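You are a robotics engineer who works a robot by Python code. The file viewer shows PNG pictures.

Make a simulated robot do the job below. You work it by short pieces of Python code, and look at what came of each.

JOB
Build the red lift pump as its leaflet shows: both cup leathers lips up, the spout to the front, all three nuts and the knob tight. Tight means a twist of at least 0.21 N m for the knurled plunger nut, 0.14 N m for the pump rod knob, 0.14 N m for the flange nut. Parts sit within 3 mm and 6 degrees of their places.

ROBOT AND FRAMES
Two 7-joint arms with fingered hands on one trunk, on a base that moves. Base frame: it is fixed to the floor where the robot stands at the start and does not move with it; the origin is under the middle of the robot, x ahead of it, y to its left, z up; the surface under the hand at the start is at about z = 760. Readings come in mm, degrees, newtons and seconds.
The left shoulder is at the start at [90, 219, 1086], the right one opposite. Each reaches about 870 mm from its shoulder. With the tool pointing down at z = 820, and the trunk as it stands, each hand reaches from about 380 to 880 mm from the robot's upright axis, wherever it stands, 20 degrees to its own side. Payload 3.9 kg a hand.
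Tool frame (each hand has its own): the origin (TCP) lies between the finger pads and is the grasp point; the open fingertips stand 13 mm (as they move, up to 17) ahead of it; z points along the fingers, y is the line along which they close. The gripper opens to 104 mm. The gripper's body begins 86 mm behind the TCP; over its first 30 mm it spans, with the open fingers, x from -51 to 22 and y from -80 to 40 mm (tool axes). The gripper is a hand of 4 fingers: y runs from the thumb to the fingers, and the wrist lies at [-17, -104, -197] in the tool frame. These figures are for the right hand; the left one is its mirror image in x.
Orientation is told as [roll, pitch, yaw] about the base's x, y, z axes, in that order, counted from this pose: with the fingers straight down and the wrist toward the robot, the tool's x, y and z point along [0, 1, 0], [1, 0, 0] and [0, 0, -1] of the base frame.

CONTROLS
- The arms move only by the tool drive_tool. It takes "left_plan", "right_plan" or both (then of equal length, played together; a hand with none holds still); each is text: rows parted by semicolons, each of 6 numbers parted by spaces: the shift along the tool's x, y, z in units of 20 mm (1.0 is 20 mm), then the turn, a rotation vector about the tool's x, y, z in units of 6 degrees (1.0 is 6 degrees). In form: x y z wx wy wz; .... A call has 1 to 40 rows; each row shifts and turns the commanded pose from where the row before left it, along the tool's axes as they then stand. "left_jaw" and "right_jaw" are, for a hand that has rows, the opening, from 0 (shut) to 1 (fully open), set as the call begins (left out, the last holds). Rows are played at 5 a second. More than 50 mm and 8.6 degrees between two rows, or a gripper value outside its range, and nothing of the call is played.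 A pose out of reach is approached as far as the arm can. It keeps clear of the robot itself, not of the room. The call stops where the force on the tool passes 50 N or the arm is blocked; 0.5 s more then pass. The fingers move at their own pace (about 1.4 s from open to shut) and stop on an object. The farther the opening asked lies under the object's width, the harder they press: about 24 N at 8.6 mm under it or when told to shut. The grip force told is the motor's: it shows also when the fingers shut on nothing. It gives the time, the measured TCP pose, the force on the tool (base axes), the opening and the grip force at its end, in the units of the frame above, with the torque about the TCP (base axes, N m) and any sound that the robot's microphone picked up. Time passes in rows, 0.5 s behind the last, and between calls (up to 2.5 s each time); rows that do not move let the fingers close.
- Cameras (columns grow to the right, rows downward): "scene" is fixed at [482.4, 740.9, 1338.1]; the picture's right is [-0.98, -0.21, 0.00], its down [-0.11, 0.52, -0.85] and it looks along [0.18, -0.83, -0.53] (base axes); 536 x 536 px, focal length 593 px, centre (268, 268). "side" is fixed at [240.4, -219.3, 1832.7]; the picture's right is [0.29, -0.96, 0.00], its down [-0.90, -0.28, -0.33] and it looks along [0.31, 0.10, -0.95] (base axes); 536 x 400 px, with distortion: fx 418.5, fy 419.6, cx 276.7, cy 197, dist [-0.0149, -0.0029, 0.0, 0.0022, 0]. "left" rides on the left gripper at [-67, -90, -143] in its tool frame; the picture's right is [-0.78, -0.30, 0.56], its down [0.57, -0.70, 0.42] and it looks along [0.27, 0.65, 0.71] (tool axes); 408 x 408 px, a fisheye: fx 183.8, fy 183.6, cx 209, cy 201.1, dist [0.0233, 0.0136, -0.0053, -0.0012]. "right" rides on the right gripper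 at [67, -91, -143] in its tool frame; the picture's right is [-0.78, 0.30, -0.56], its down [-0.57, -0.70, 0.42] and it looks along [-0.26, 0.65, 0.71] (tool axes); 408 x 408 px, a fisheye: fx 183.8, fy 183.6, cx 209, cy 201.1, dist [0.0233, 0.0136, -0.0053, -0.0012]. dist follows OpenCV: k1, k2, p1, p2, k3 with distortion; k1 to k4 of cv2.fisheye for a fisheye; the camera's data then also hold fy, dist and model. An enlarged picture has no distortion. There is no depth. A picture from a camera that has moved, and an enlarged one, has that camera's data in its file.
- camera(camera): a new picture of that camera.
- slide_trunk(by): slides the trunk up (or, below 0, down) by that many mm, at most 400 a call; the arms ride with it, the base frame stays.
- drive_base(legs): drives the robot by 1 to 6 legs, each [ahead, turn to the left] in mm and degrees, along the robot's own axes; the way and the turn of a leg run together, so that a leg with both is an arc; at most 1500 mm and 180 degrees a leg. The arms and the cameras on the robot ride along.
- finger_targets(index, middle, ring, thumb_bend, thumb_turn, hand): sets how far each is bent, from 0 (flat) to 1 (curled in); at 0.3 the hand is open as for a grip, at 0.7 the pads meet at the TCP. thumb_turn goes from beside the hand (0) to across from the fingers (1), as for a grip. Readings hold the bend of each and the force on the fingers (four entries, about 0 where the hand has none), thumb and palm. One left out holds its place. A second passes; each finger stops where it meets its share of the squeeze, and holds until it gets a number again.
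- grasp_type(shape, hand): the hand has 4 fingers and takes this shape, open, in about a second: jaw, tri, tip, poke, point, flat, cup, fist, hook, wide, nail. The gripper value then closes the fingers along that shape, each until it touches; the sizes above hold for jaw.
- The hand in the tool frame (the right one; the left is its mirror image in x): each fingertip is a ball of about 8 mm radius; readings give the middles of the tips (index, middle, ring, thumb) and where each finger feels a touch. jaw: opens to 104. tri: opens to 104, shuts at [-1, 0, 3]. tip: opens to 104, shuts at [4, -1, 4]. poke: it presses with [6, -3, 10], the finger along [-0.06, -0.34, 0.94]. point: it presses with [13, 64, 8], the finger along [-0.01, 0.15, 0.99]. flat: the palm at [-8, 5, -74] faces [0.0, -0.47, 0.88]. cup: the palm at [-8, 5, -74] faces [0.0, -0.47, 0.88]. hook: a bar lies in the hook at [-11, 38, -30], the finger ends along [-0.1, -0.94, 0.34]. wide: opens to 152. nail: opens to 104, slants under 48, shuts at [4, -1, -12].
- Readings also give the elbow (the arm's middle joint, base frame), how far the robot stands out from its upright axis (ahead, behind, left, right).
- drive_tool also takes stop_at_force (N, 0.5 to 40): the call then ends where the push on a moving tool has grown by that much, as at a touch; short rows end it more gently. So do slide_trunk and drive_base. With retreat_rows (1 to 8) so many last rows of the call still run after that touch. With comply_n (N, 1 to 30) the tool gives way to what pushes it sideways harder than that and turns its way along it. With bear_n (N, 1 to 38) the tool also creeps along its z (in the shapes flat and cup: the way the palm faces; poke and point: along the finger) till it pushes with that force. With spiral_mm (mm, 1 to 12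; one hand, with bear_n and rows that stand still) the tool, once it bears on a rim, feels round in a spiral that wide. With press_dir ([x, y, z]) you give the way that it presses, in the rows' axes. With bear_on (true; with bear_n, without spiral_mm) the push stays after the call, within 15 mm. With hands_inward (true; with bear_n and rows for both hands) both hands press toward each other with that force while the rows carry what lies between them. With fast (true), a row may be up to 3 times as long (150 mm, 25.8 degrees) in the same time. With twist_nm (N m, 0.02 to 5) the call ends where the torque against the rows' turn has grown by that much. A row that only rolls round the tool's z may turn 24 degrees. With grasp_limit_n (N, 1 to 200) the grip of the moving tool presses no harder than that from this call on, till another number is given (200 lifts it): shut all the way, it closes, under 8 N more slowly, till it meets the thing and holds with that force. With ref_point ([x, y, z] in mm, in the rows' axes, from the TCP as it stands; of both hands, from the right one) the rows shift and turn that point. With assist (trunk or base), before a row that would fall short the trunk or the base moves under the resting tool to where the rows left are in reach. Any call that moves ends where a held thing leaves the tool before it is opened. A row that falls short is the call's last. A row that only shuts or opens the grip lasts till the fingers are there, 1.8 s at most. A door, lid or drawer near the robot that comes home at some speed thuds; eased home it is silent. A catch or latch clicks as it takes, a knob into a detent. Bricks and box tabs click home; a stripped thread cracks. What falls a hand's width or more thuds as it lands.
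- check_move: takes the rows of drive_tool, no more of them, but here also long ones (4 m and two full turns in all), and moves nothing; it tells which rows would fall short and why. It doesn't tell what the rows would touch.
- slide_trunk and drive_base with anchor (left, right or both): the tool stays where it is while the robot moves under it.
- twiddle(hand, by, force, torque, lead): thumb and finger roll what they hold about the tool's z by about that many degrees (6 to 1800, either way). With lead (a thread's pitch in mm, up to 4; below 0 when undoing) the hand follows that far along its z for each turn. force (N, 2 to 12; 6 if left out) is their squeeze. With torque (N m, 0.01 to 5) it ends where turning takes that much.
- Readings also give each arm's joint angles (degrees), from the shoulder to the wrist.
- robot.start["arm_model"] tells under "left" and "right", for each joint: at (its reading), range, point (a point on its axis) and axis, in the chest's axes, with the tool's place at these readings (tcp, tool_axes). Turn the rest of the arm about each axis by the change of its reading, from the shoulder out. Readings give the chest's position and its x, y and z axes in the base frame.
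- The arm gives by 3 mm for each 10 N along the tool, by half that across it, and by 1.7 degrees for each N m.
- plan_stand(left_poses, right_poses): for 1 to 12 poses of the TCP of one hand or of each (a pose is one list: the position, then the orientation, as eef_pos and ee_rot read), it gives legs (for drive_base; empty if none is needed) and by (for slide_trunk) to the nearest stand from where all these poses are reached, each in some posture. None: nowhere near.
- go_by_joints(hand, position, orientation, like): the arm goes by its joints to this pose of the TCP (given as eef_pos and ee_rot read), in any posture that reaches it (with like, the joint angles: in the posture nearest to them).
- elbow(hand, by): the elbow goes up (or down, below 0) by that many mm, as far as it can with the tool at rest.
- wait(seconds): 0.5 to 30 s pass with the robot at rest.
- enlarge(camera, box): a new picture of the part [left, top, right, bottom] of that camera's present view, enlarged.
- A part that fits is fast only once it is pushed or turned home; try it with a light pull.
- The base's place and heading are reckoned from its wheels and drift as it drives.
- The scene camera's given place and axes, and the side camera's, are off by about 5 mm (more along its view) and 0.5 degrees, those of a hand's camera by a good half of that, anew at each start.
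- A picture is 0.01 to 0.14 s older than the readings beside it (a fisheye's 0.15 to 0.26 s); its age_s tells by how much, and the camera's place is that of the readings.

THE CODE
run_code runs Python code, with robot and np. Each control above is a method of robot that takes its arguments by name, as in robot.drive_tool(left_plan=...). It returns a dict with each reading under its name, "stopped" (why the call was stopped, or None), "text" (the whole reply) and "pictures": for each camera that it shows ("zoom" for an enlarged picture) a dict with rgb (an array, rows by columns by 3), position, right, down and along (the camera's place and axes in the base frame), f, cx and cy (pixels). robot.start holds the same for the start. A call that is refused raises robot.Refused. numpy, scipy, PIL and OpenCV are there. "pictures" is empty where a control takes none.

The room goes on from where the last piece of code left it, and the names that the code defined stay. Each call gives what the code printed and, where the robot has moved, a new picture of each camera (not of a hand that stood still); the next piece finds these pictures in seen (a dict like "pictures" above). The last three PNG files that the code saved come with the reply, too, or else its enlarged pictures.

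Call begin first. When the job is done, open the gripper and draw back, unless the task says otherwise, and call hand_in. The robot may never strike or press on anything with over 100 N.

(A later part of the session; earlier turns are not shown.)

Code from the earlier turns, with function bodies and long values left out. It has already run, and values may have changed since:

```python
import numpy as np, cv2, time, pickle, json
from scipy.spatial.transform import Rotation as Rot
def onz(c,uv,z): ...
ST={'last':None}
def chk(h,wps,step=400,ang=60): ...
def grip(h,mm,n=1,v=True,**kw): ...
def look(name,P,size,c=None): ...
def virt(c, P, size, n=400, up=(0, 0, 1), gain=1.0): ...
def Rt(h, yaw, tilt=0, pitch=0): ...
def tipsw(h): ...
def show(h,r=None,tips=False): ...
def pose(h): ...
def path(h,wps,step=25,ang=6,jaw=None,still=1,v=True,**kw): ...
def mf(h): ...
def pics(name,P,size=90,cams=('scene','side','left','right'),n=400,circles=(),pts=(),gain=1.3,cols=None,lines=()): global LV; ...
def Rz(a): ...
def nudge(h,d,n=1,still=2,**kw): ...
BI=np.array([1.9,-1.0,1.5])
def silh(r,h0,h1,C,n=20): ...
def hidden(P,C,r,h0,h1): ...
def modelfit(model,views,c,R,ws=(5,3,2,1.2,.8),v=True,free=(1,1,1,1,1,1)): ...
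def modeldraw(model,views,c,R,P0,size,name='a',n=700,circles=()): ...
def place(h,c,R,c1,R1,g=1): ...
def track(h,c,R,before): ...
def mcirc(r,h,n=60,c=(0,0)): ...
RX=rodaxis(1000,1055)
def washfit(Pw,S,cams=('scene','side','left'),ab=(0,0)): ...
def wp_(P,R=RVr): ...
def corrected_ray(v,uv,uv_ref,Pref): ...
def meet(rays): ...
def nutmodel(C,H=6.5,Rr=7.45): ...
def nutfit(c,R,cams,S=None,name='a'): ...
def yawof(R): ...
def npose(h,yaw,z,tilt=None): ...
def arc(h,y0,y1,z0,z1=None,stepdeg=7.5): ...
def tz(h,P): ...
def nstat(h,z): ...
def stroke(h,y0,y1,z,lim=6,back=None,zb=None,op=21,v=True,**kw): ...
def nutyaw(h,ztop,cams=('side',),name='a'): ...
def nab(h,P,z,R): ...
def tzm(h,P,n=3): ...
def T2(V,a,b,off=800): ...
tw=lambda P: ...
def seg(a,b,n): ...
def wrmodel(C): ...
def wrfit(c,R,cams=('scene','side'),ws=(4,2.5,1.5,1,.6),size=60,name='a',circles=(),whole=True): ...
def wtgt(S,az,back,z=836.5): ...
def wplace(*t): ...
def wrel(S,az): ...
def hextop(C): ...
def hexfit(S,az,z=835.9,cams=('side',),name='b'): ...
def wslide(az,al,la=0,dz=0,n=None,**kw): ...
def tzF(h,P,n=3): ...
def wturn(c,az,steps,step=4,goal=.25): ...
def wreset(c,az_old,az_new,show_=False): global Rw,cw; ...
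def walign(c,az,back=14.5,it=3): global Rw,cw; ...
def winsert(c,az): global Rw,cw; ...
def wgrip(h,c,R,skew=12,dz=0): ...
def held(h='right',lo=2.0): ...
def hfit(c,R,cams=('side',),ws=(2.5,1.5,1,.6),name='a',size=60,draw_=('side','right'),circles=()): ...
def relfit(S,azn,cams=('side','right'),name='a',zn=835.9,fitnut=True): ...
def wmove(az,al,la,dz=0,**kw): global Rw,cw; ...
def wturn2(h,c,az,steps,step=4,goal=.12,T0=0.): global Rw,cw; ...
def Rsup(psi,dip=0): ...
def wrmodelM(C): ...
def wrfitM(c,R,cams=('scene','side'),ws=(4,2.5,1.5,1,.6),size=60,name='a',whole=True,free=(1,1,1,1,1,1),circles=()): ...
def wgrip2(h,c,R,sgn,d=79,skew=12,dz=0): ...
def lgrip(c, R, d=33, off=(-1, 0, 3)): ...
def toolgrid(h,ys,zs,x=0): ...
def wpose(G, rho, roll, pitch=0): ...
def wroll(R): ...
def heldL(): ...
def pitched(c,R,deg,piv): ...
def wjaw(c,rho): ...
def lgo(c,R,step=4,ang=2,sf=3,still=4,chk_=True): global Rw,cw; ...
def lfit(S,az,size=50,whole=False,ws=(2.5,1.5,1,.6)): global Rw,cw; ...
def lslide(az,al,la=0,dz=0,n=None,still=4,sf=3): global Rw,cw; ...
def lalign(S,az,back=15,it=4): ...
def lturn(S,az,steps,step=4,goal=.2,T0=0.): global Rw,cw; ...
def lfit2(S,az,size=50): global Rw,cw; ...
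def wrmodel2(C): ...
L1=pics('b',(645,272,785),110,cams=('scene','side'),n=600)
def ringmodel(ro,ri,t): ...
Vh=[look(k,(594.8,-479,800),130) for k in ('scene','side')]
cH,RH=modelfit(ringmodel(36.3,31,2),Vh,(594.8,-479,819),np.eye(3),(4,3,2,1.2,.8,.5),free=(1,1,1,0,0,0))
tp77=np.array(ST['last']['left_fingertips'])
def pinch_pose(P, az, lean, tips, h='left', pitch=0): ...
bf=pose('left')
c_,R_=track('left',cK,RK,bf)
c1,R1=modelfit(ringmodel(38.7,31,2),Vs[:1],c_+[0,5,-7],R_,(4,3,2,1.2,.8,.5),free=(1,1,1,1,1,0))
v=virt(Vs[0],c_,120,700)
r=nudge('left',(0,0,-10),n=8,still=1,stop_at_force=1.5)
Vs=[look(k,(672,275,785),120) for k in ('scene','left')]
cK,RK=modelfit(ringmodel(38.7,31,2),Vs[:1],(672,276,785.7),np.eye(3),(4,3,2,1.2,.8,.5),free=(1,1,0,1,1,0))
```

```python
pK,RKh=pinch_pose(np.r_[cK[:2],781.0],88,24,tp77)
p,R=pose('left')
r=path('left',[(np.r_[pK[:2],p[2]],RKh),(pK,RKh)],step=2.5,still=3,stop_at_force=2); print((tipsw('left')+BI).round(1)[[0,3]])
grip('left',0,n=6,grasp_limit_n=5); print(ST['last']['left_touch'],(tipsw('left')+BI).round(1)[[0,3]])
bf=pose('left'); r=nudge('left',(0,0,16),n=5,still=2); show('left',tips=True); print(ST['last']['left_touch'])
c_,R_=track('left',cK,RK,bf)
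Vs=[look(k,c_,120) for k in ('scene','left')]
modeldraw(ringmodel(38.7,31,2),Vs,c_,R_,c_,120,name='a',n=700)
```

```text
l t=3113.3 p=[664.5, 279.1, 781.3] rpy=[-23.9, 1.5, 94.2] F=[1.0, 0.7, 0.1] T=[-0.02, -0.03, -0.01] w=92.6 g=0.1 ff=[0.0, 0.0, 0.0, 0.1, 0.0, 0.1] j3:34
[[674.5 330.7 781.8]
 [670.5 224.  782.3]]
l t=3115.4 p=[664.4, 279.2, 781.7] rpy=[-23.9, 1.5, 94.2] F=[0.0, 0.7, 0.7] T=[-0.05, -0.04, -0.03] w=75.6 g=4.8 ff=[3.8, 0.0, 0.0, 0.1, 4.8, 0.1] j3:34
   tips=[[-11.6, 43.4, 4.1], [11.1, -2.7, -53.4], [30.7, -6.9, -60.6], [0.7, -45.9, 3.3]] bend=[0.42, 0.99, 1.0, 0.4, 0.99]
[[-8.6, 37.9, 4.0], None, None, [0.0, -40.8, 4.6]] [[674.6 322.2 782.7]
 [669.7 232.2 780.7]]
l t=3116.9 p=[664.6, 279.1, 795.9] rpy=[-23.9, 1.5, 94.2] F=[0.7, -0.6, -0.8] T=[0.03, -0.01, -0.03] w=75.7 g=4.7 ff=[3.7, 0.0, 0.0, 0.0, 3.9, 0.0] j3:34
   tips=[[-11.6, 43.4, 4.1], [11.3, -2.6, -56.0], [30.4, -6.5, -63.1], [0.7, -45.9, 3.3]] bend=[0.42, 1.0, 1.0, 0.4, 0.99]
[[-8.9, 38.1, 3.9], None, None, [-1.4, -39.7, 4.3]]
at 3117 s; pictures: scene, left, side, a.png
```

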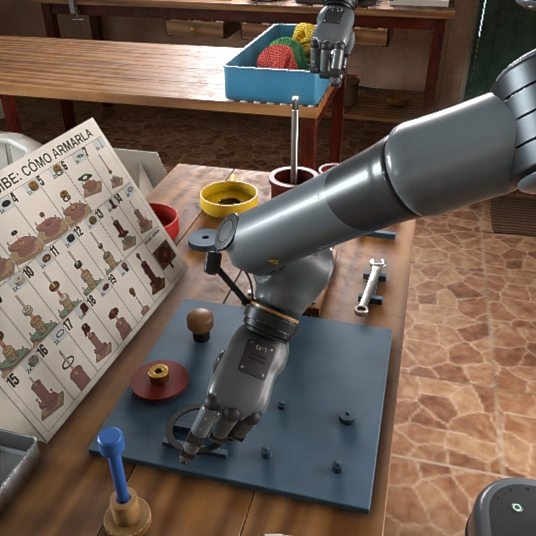

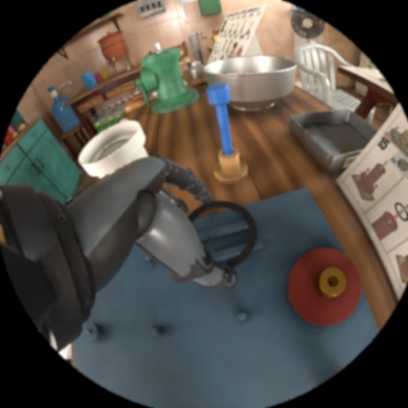

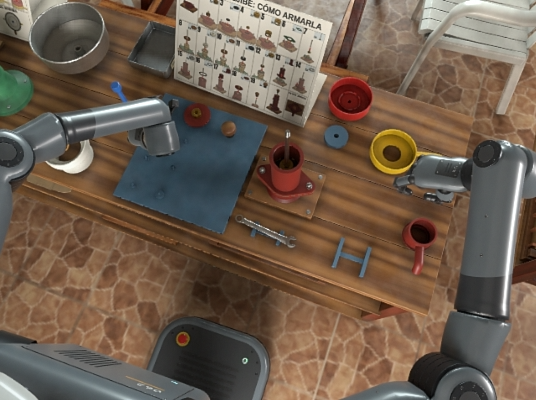

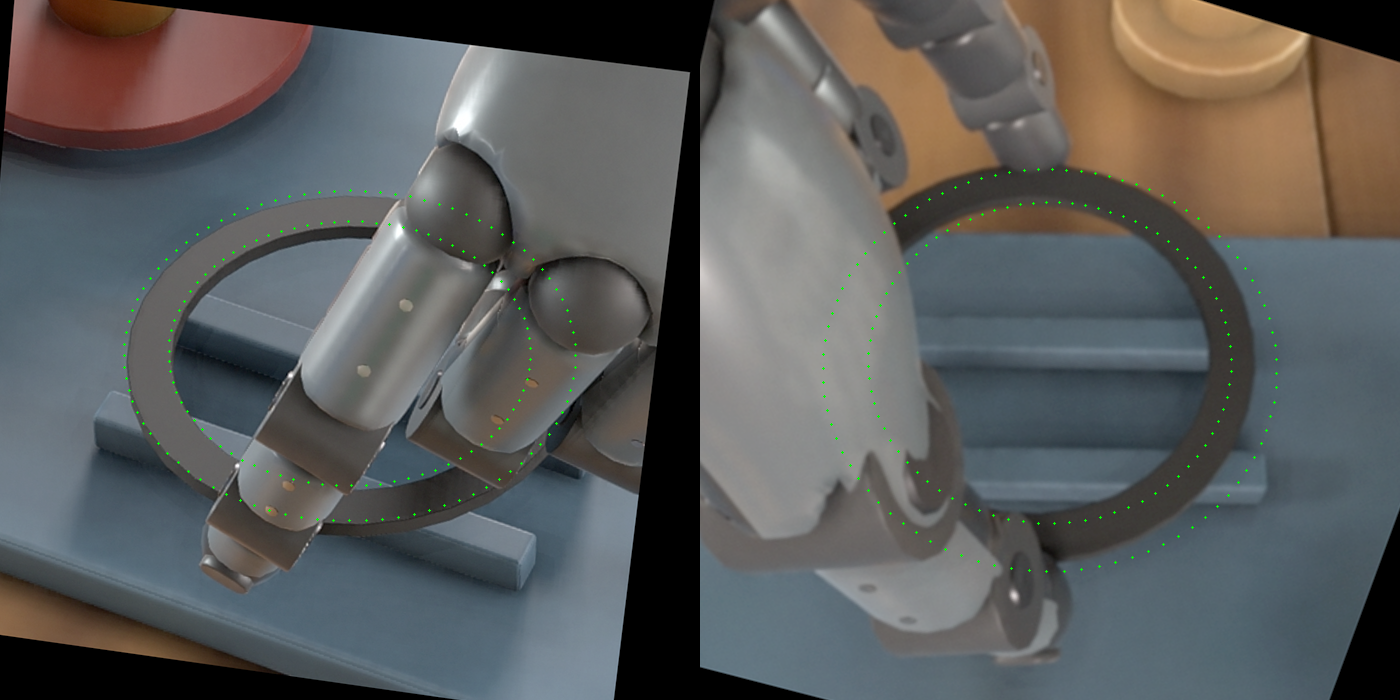

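```python
cK,RK=c_-[0,0,1],R_
bf=pose('left')
def heldT(h='left',lo=1.5):
    ff=ST['last'][h+'_finger forces']; return ff[0]>lo and ff[4]>lo
keys=[((660,265,850),0),((620,180,900),-35),((620,70,980),-70),((625,-20,1090),-83),((627,-50,1104),-88),((*RX,1104),-88)]
w_=[place('left',cK,RK,c,Rz(a)@RK) for c,a in keys]
t_=chk('left',w_); assert 'every row' in t_,t_
r=path('left',w_[:3],step=14,ang=4,still=1); assert heldT(); print(ST['last']['left_touch'])
r=path('left',w_[3:],step=14,ang=4,still=3); assert heldT(); print(ST['last']['left_touch'],ST['last']['left_joint angles'])
c_,R_=track('left',cK,RK,bf)
Vs=[look(k,c_,130) for k in ('scene','side','left')]
modeldraw(ringmodel(38.7,31,2),Vs,c_,R_,c_,130,name='a',n=600)
```

```text
l t=3121.9 p=[618.1, 77.3, 977.5] rpy=[-23.9, 1.2, 24.4] F=[0.5, -0.5, 0.1] T=[0.02, 0.06, 0.02] w=75.7 g=5.0 ff=[3.7, 0.1, 0.0, 0.0, 3.7, 0.1] j3:32
[[-8.9, 38.1, 3.9], None, None, [-1.8, -39.4, 4.0]]
l t=3126.6 p=[629.3, -103.7, 1101.0] rpy=[-23.9, 1.2, 6.2] F=[1.0, 0.1, -0.1] T=[-0.01, 0.01, -0.01] w=75.8 g=5.1 ff=[3.8, 0.0, 0.1, 0.0, 3.7, 0.1] j3:45
[[-8.4, 37.4, 3.6], None, None, [-0.5, -39.0, 2.8]] [113.2, 39.8, -101.9, 79.7, -88.8, 43.8, -95.5]
at 3127 s; pictures: scene, left, side, a.png
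```

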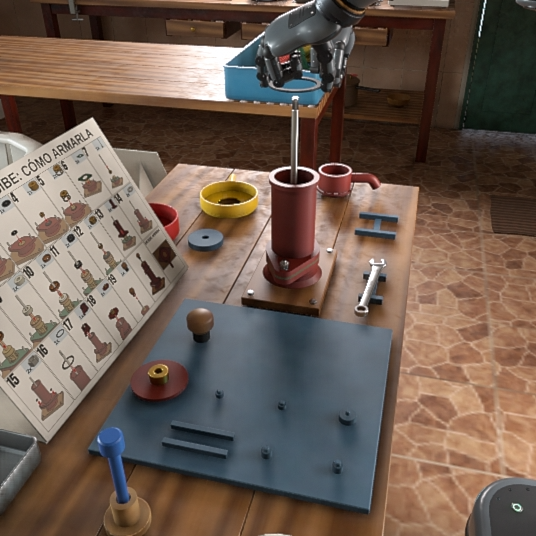

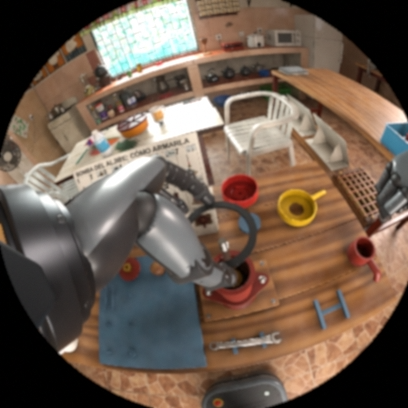

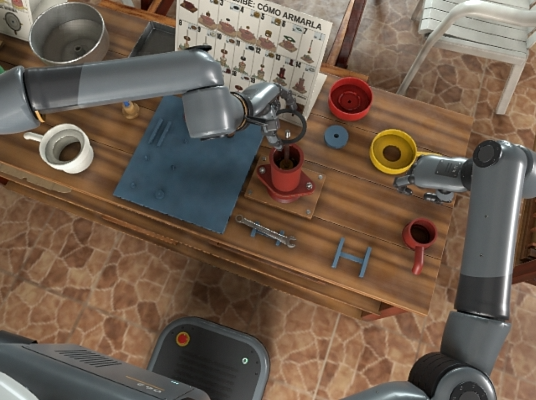

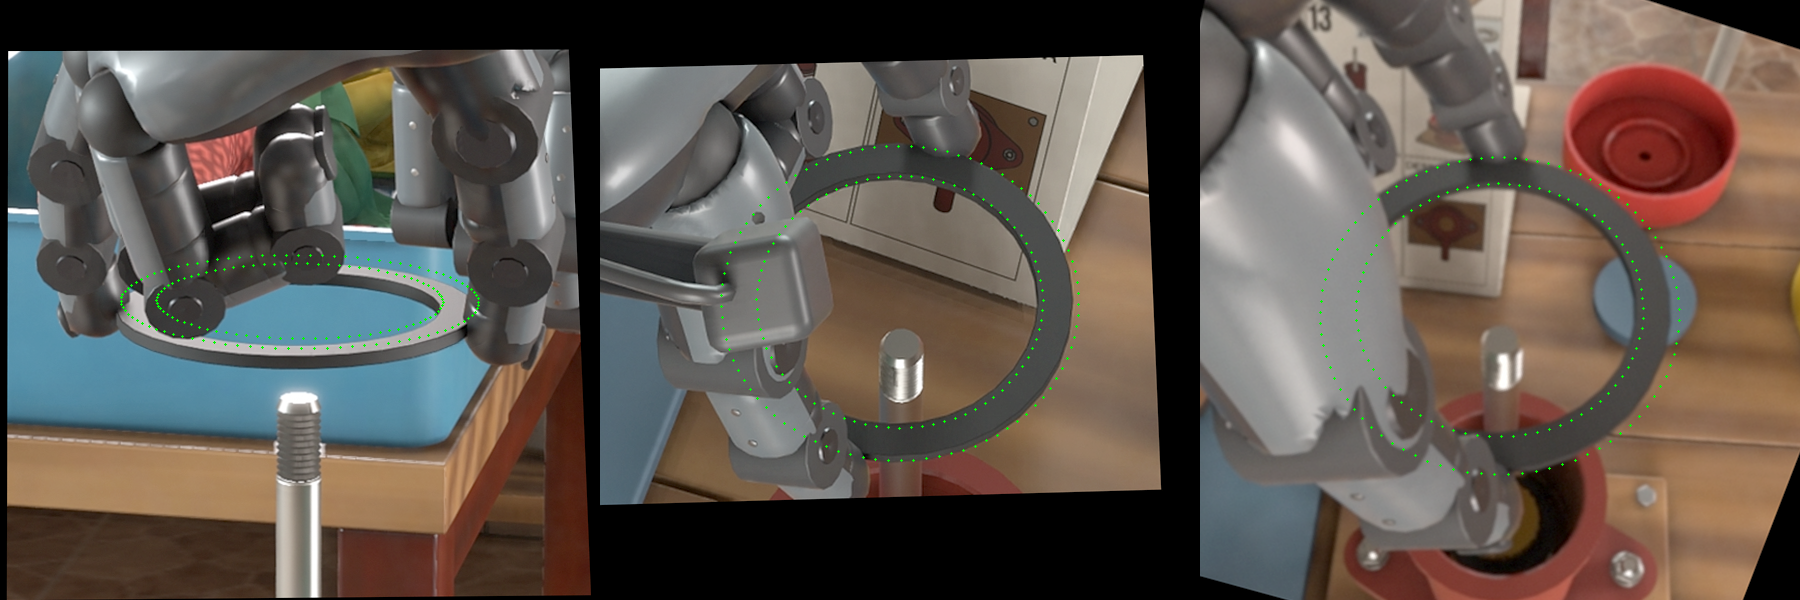

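```python
RM=ringmodel(38.7,31,2)
def kfit(c,R,cams=('scene','side'),ws=(2.5,1.5,1,.6),size=110,circles=(),name='a',model=None):
    model=model or RM
    Vs=[look(k,c,120) for k in cams]
    c,R=modelfit(model,Vs,c,R,ws,free=(1,1,1,1,1,0)); modeldraw(model,Vs,c,R,c,size,name=name,n=750,circles=circles); return c,R
def level(R): 
    return Rot.align_vectors([[0,0,1]],[R[:,2]])[0].as_matrix()@R
cK,RK=kfit(c_-[0,0,2],R_)
CY=np.array([628.2,-111.1,956.9])
bf=pose('left'); w_=[place('left',cK,RK,(CY[0],CY[1]+3,z),level(RK)) for z in (1090,1030,980)]
t_=chk('left',w_); assert 'every row' in t_,t_
r=path('left',w_,step=5,ang=2,still=3,stop_at_force=2); assert heldT(); print(ST['last']['left_touch'])
cK,RK=kfit(*track('left',cK,RK,bf),circles=[(CY,39.5),(CY,31.3)])
```

```text
fit c [ 628.43 -110.83 1102.74] tilt(dx,dy deg) [ 0.32 -0.51] yaw -88.05 n 269 med 0.1
l t=3132.6 p=[627.5, -100.3, 978.0] rpy=[-24.5, 1.2, 6.2] F=[-1.0, -0.2, 0.4] T=[-0.03, 0.03, 0.0] w=75.9 g=4.9 ff=[3.9, 0.0, 0.0, 0.0, 4.0, 0.0] j3:38
[[-9.4, 38.2, 4.4], None, None, [-2.5, -38.9, 3.5]]
fit c [ 628.65 -107.51  980.19] tilt(dx,dy deg) [0.15 0.35] yaw -88.05 n 285 med 0.1
at 3133 s; pictures: scene, left, side, a.png
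```

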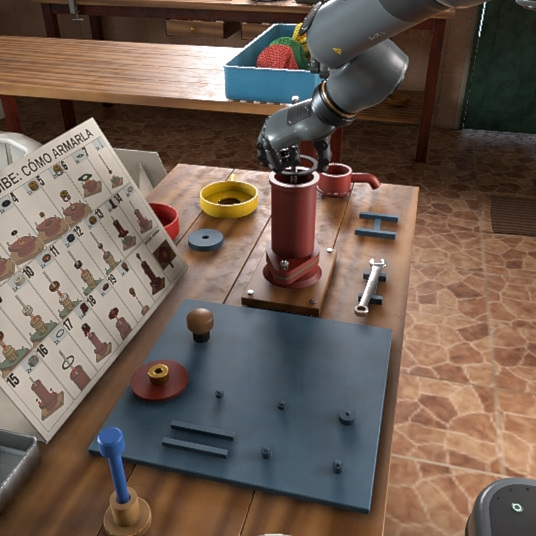

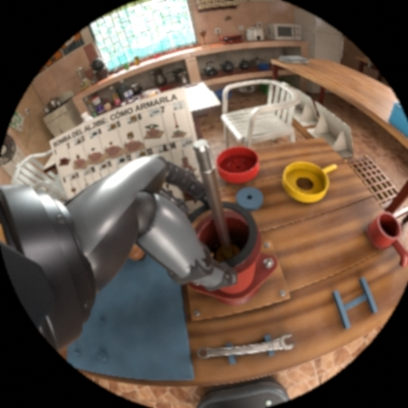

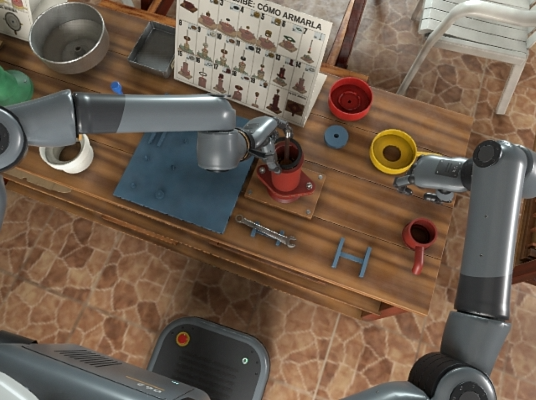

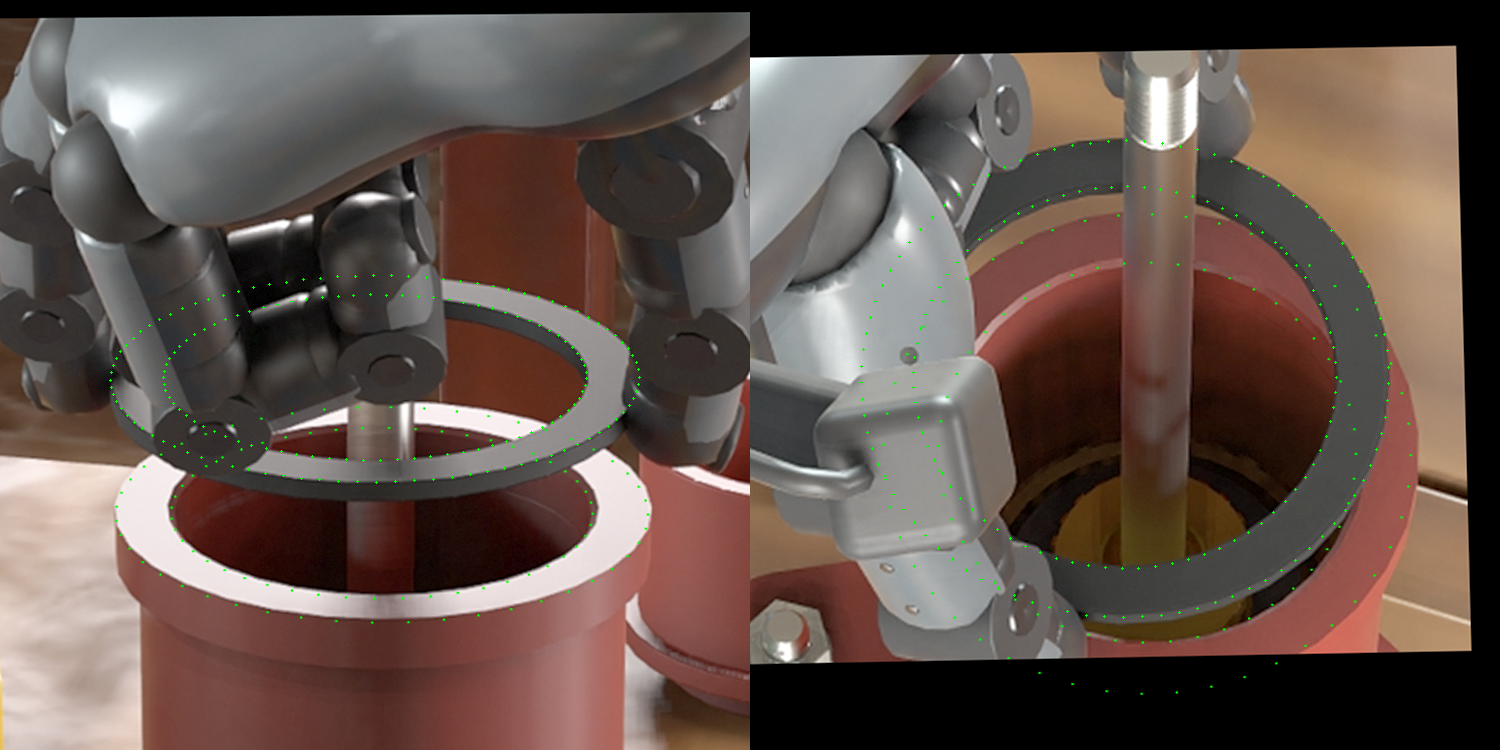

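```python
CM=ringmodel(39.5,31.3,2)
Vs=[look(k,CY,120) for k in ('scene','side')]
CY2,_=modelfit(CM,Vs,CY,np.eye(3),(1,.8,.6,.5),free=(1,1,1,0,0,0))
def kmove(h,d,n=None,sf=1.5,still=4):
    global cK,RK
    bf=pose(h); r=nudge(h,d,n=n or max(1,int(np.linalg.norm(d)/1.5)),still=still,stop_at_force=sf); cK,RK=track(h,cK,RK,bf); return r
r=kmove('left',np.r_[CY2[:2],965.5]-cK); assert heldT(); print(r['stopped'])
cK,RK=kfit(cK,RK,circles=[(CY2,39.5)],ws=(1.5,1,.6)); print((cK-CY2).round(2))
```

```text
fit c [ 628.2  -111.87  957.26] tilt(dx,dy deg) [0. 0.] yaw 0.0 n 294 med 0.14
Traceback (most recent call last):
  File "code496", line 7, in <module>
    r=kmove('left',np.r_[CY2[:2],965.5]-cK); assert heldT(); print(r['stopped'])
                                                    ~~~~~^^
AssertionError
at 3136 s; pictures: scene, left, side, 5829_zoom.png, 5831_zoom.png
```

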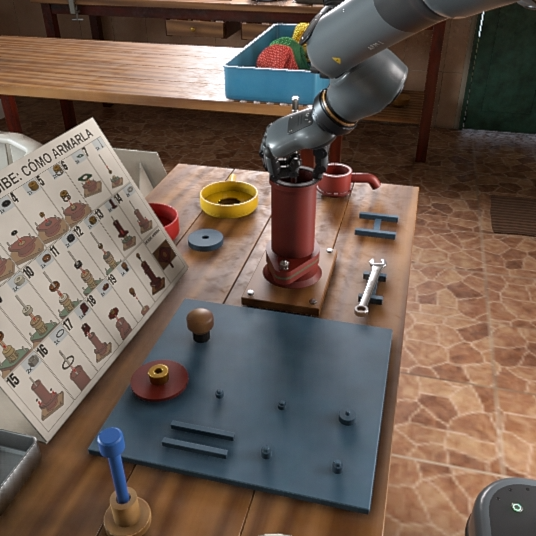

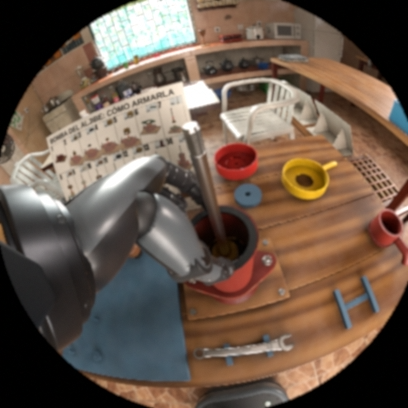

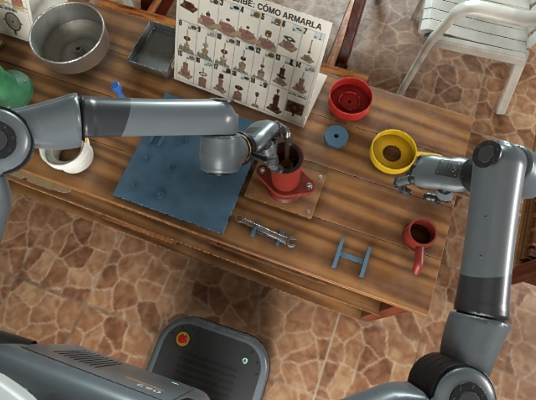

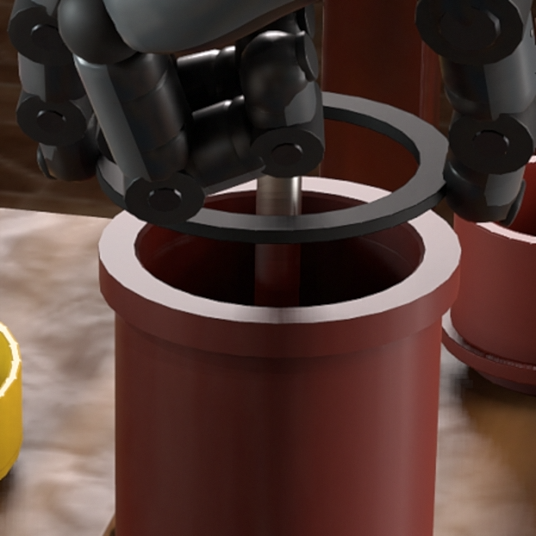

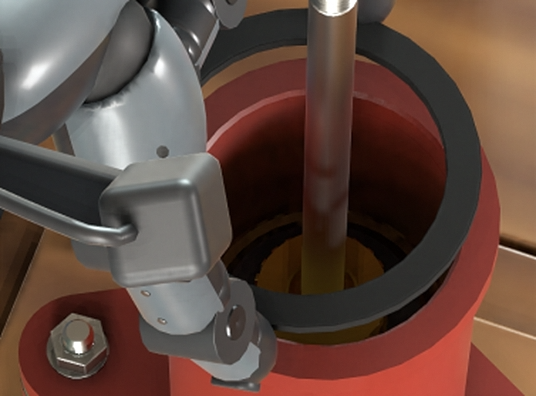

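```python
show('left',tips=True); print(ST['last']['left_touch'],r['stopped'],mf('left'))
cK,RK=kfit(np.r_[CY2[:2],961],np.eye(3),circles=[(CY2,39.5)],ws=(4,2.5,1.5,1,.6)); print((cK-CY2).round(2))
```

```text
l t=3135.9 p=[626.9, -102.5, 964.5] rpy=[-24.7, 1.3, 6.2] F=[1.3, 0.5, 1.7] T=[0.05, 0.08, -0.02] w=54.5 g=3.6 ff=[0.8, 0.0, 0.1, 0.0, 0.5, 0.0] j3:38
   tips=[[-9.6, 32.8, 3.3], [11.2, -3.5, -46.0], [29.8, -7.4, -54.1], [0.1, -37.1, 3.2]] bend=[0.51, 0.93, 0.95, 0.48, 1.0]
[[-6.0, 34.5, 12.1], None, None, [-1.3, -40.6, 11.7]] None [0.41, 0.45, 4.03]
fit c [ 627.73 -112.76  959.33] tilt(dx,dy deg) [-2.33  0.84] yaw 0.02 n 253 med 0.09
[-0.46 -0.89  2.07]
at 3136 s; pictures: a.png
```

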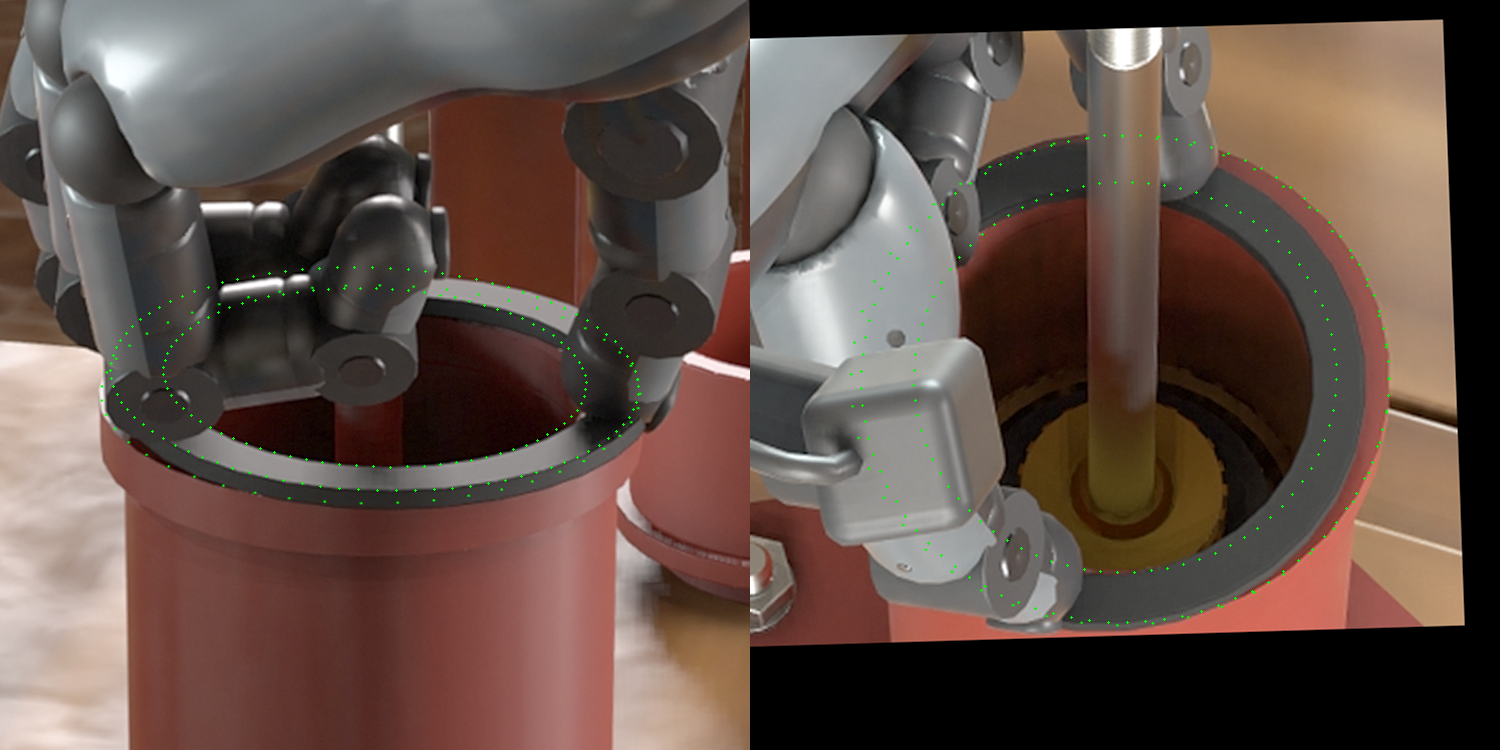

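```python
r=nudge('left',(0,0,14),n=3,still=1,jaw=56/104); show('left')
grip('left',90,n=2,v=False)
cK,RK=kfit(np.r_[CY2[:2]+[0,3],959.7],np.eye(3),circles=[(CY2,39.5)],ws=(2,1.5,1,.6)); print((cK-CY2).round(2))
```

```text
l t=3136.9 p=[626.8, -105.2, 978.3] rpy=[-24.4, 1.1, 6.2] F=[0.4, 0.0, -0.7] T=[0.01, 0.02, 0.01] w=56.1 g=0.0 ff=[0.0, 0.0, 0.0, 0.0, 0.0, 0.0] j3:38
fit c [ 627.44 -110.7   960.43] tilt(dx,dy deg) [-0.18  0.03] yaw 0.0 n 288 med 0.08
[-0.75  1.17  3.17]
at 3138 s; pictures: scene, left, side, a.png
```

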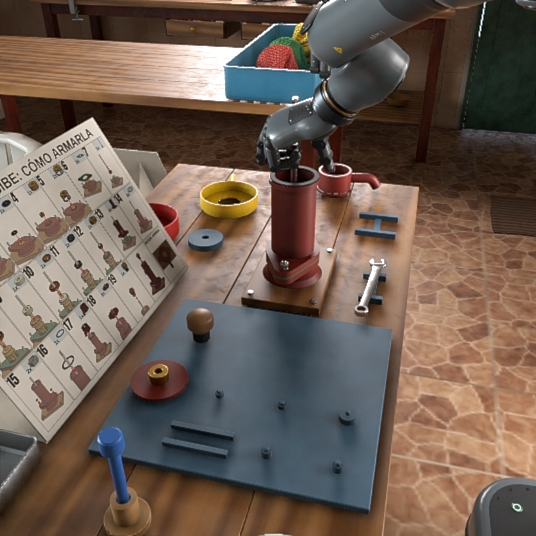

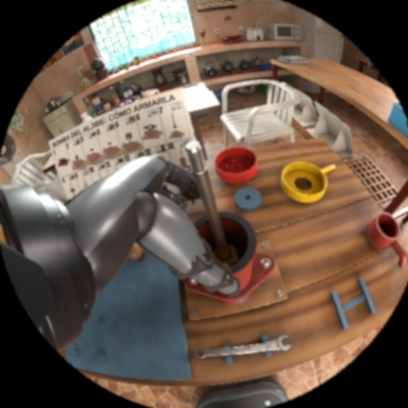

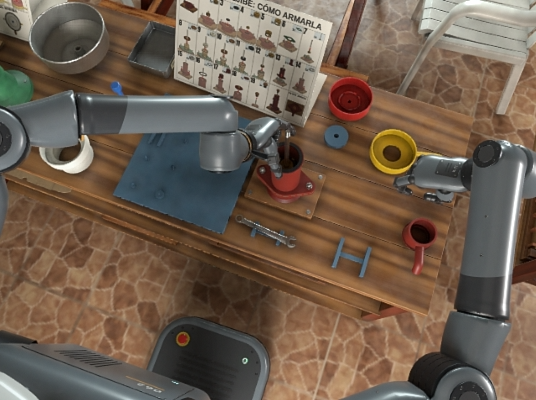

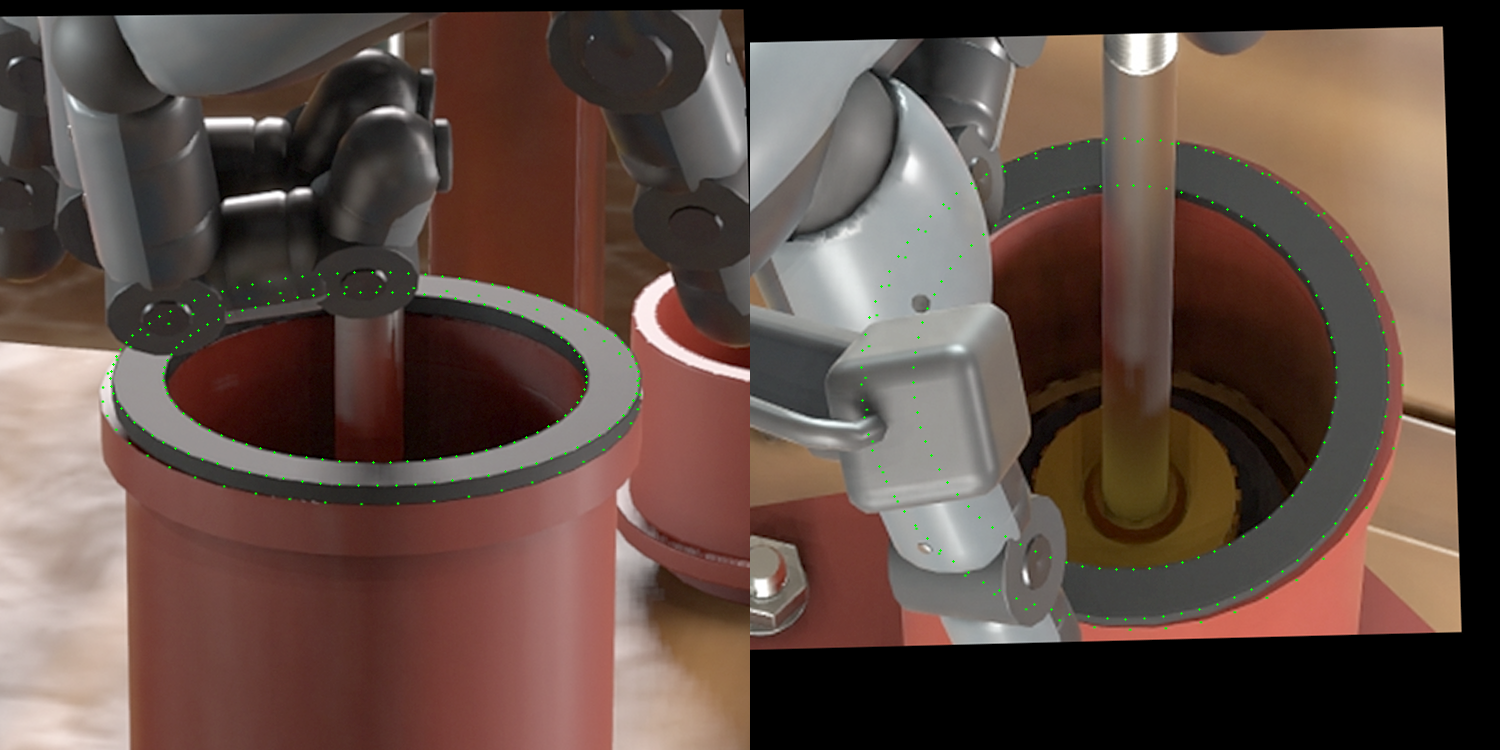

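```python
p,R=pose('left')
r=path('left',[(p+[0,10,10],R),(p+[0,70,25],R)],step=6,still=0,stop_at_force=2.5,v=False); assert not r['stopped']
w_=[(np.array([580,150,1020.]),Rt('left',15,15)),(np.array([480,400,1020.]),Rt('left',45,0)),(np.array([400,600,1000.]),Rt('left',60,0))]
t_=chk('left',w_); assert 'every row' in t_,t_
path('left',w_,step=22)
w_=[(np.array([640,-330,1020.]),Rt('right',40)),(np.array([700,-330,1020.]),Rt('right',0))]
t_=chk('right',w_); assert 'every row' in t_,t_
path('right',w_,step=20); print(ST['last']['right_joint angles'])
cK,RK=kfit(cK,RK,circles=[(CY2,39.5)],ws=(1.5,1,.6),name='b'); print((cK-CY2).round(2))
L2=pics('a',(565,-478,800),170,cams=('scene','side'),n=850)
```

```text
l t=3148.6 p=[400.9, 600.6, 999.1] rpy=[0.0, 0.1, 59.8] F=[-0.3, 0.2, 0.2] T=[-0.04, 0.0, -0.03] w=91.2 g=0.0 ff=[0.0, 0.1, 0.0, 0.0, 0.1, 0.0] j2:15
r t=3151.9 p=[698.7, -328.4, 1020.5] rpy=[-0.1, 0.1, -0.1] F=[-0.8, -0.2, 0.3] T=[-0.01, -0.02, -0.01] w=22.3 g=0.0 ff=[0.1, 0.1, 0.0, 0.1, 0.1, 0.1] j4:53
[56.9, 69.7, -53.7, 91.4, 63.3, -59.3, 38.1]
fit c [ 627.36 -110.7   960.39] tilt(dx,dy deg) [-0.04 -0.05] yaw -0.0 n 332 med 0.08
[-0.83  1.17  3.13]
at 3152 s; pictures: scene, right, left, side, b.png, a.png
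```

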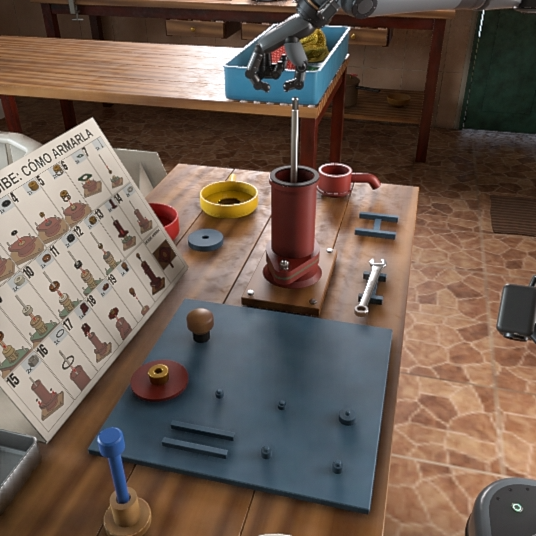

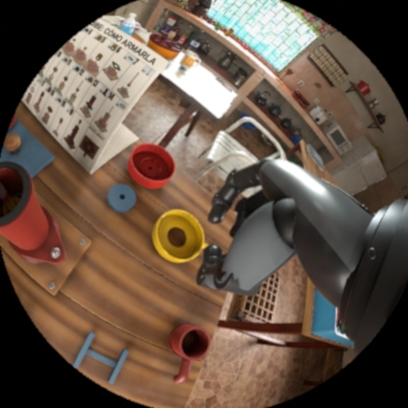

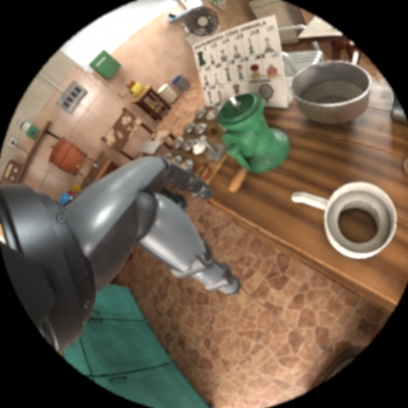

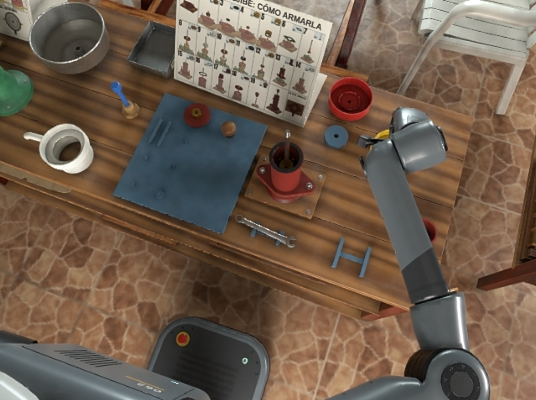

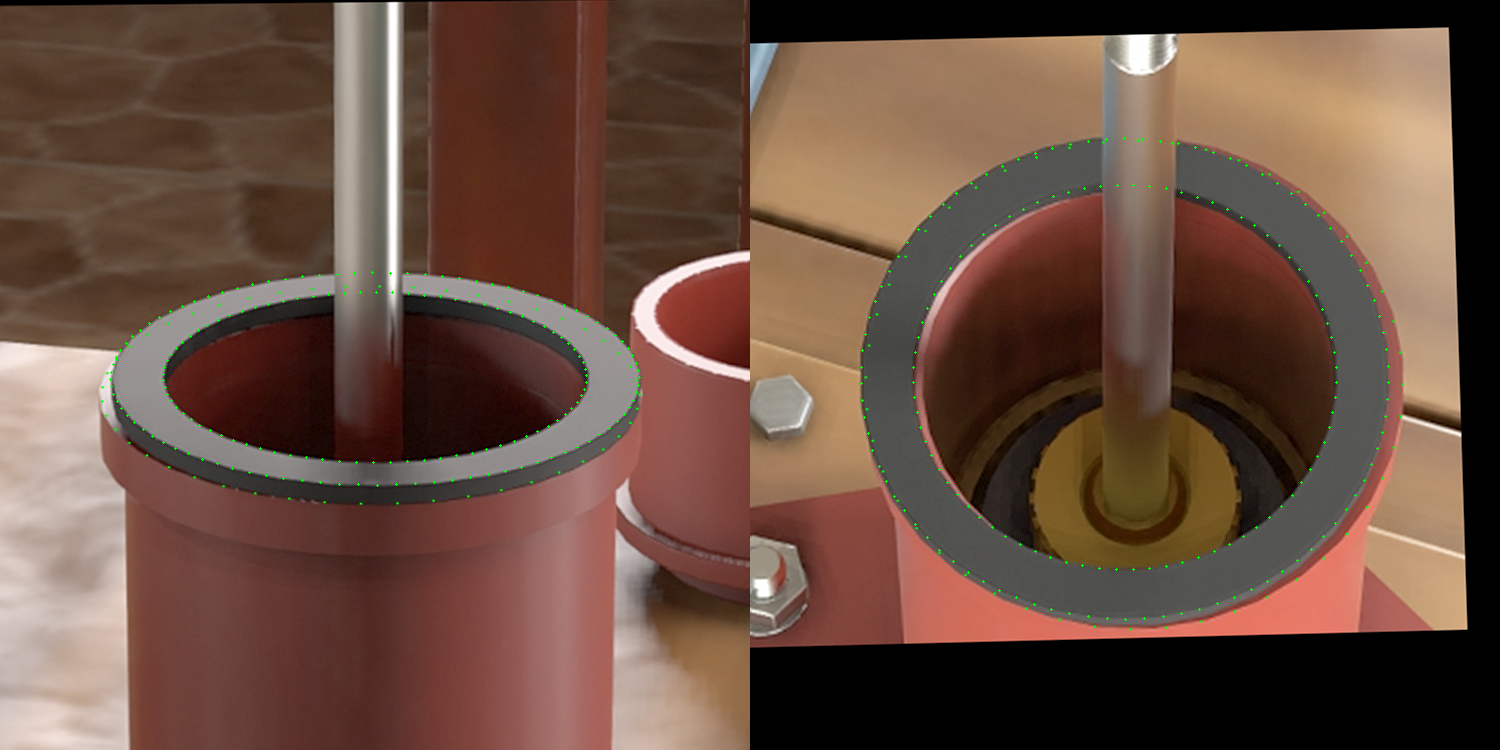

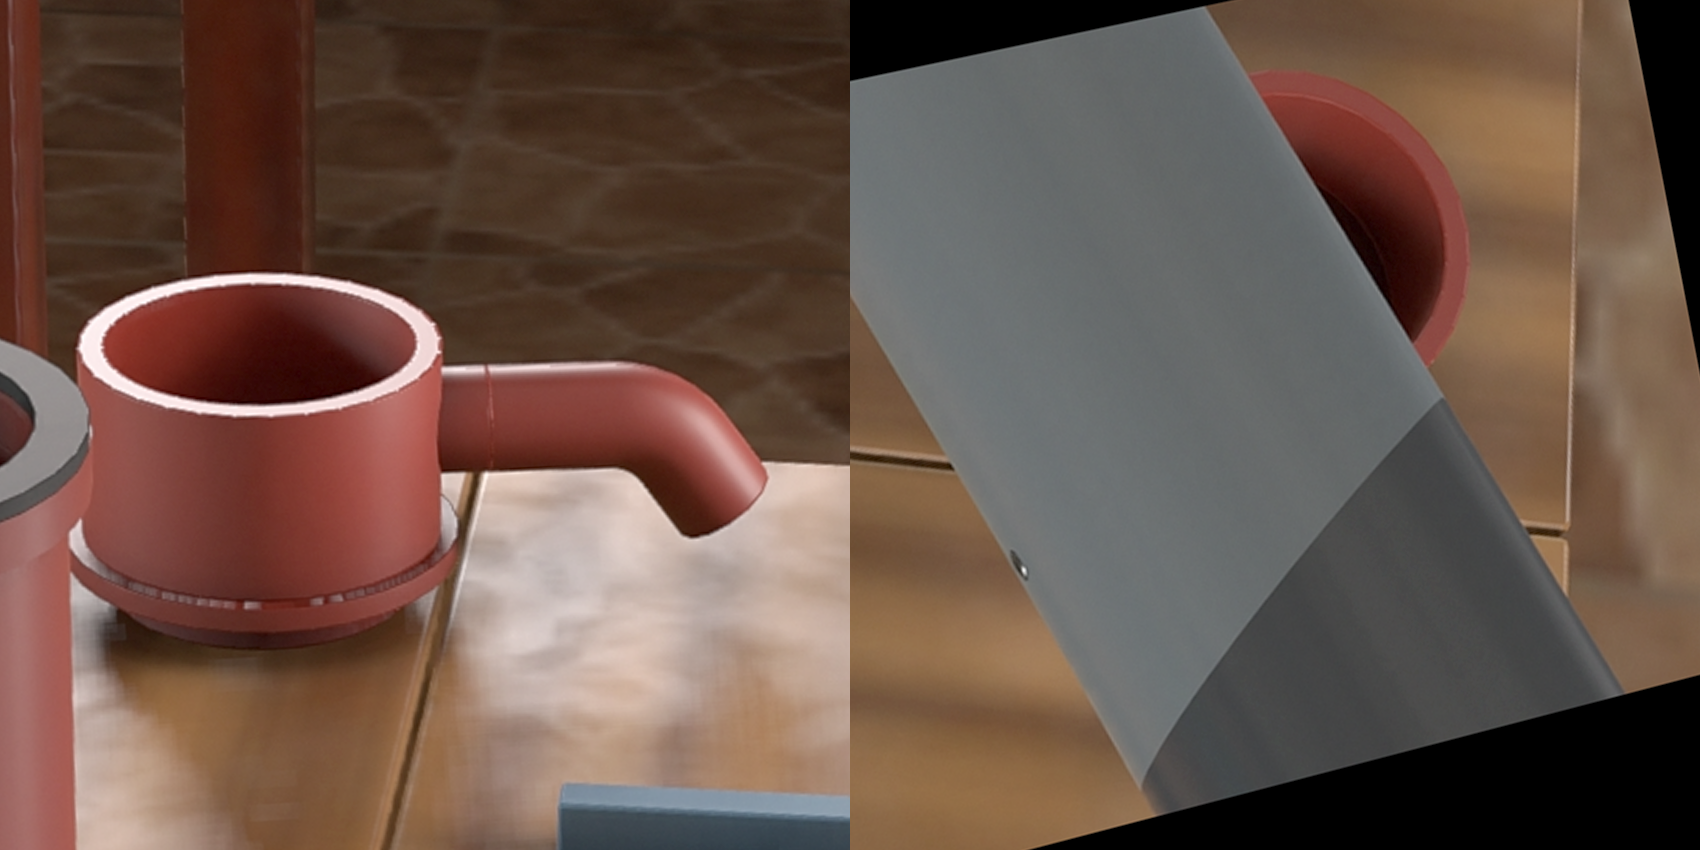

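```python
def spout_sil(C,r=10.5,h=-15.3,x0=39,x1=70,n=16):
    v=np.array([0,C[1],C[2]-h]); D=np.linalg.norm(v); v/=D; w=np.array([0,-v[2],v[1]]); s=r/D; P=[]
    for sg in (1,-1):
        nn=s*v+sg*np.sqrt(1-s*s)*w; P.append(np.c_[np.linspace(x0,x1,n),np.full(n,r*nn[1]),np.full(n,h+r*nn[2])])
    P=np.vstack(P); return P,np.tile([1.,0,0],(len(P),1))
def headmodel(C):
    L=[mcirc(36,0,70),mcirc(31,0,60),spout_sil(C),silh(36,-36,-3,C,14)]
    for h in (-40.2,-44.6):
        P,T=mcirc(39.5,h,60); k=~hidden(P,C,36,-40,0)
        if h<-44: k&=(P[:,:2]@C[:2]>0)
        L.append((P[k],T[k]))
    return np.vstack([l[0] for l in L]),np.vstack([l[1] for l in L])
Vh2=[look(k,(575,-478,800),170) for k in ('scene','right')]
c_,R_=modelfit(headmodel,Vh2[:1],cH,Rz(180),(3,2,1.2,.8,.5),free=(0,0,0,0,0,1))
c2,R2=modelfit(headmodel,Vh2[1:],cH,R_,(4,3,2,1.2,.8),free=(1,1,0,0,0,1))
cH,RH=modelfit(headmodel,Vh,cH,R2,(2,1.2,.8,.5),free=(1,1,1,0,0,1))
modeldraw(headmodel,Vh2+Vh[1:],cH,RH,cH-[20,0,20],150,name='a',n=620)
```

```text
fit c [ 598.05 -477.84  816.98] tilt(dx,dy deg) [0. 0.] yaw -178.0 n 247 med 0.08
fit c [ 599.16 -477.91  816.98] tilt(dx,dy deg) [0. 0.] yaw -177.72 n 237 med 0.09
fit c [ 598.   -477.87  816.97] tilt(dx,dy deg) [0. 0.] yaw -178.97 n 455 med 0.1
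at 3152 s; pictures: a.png
```

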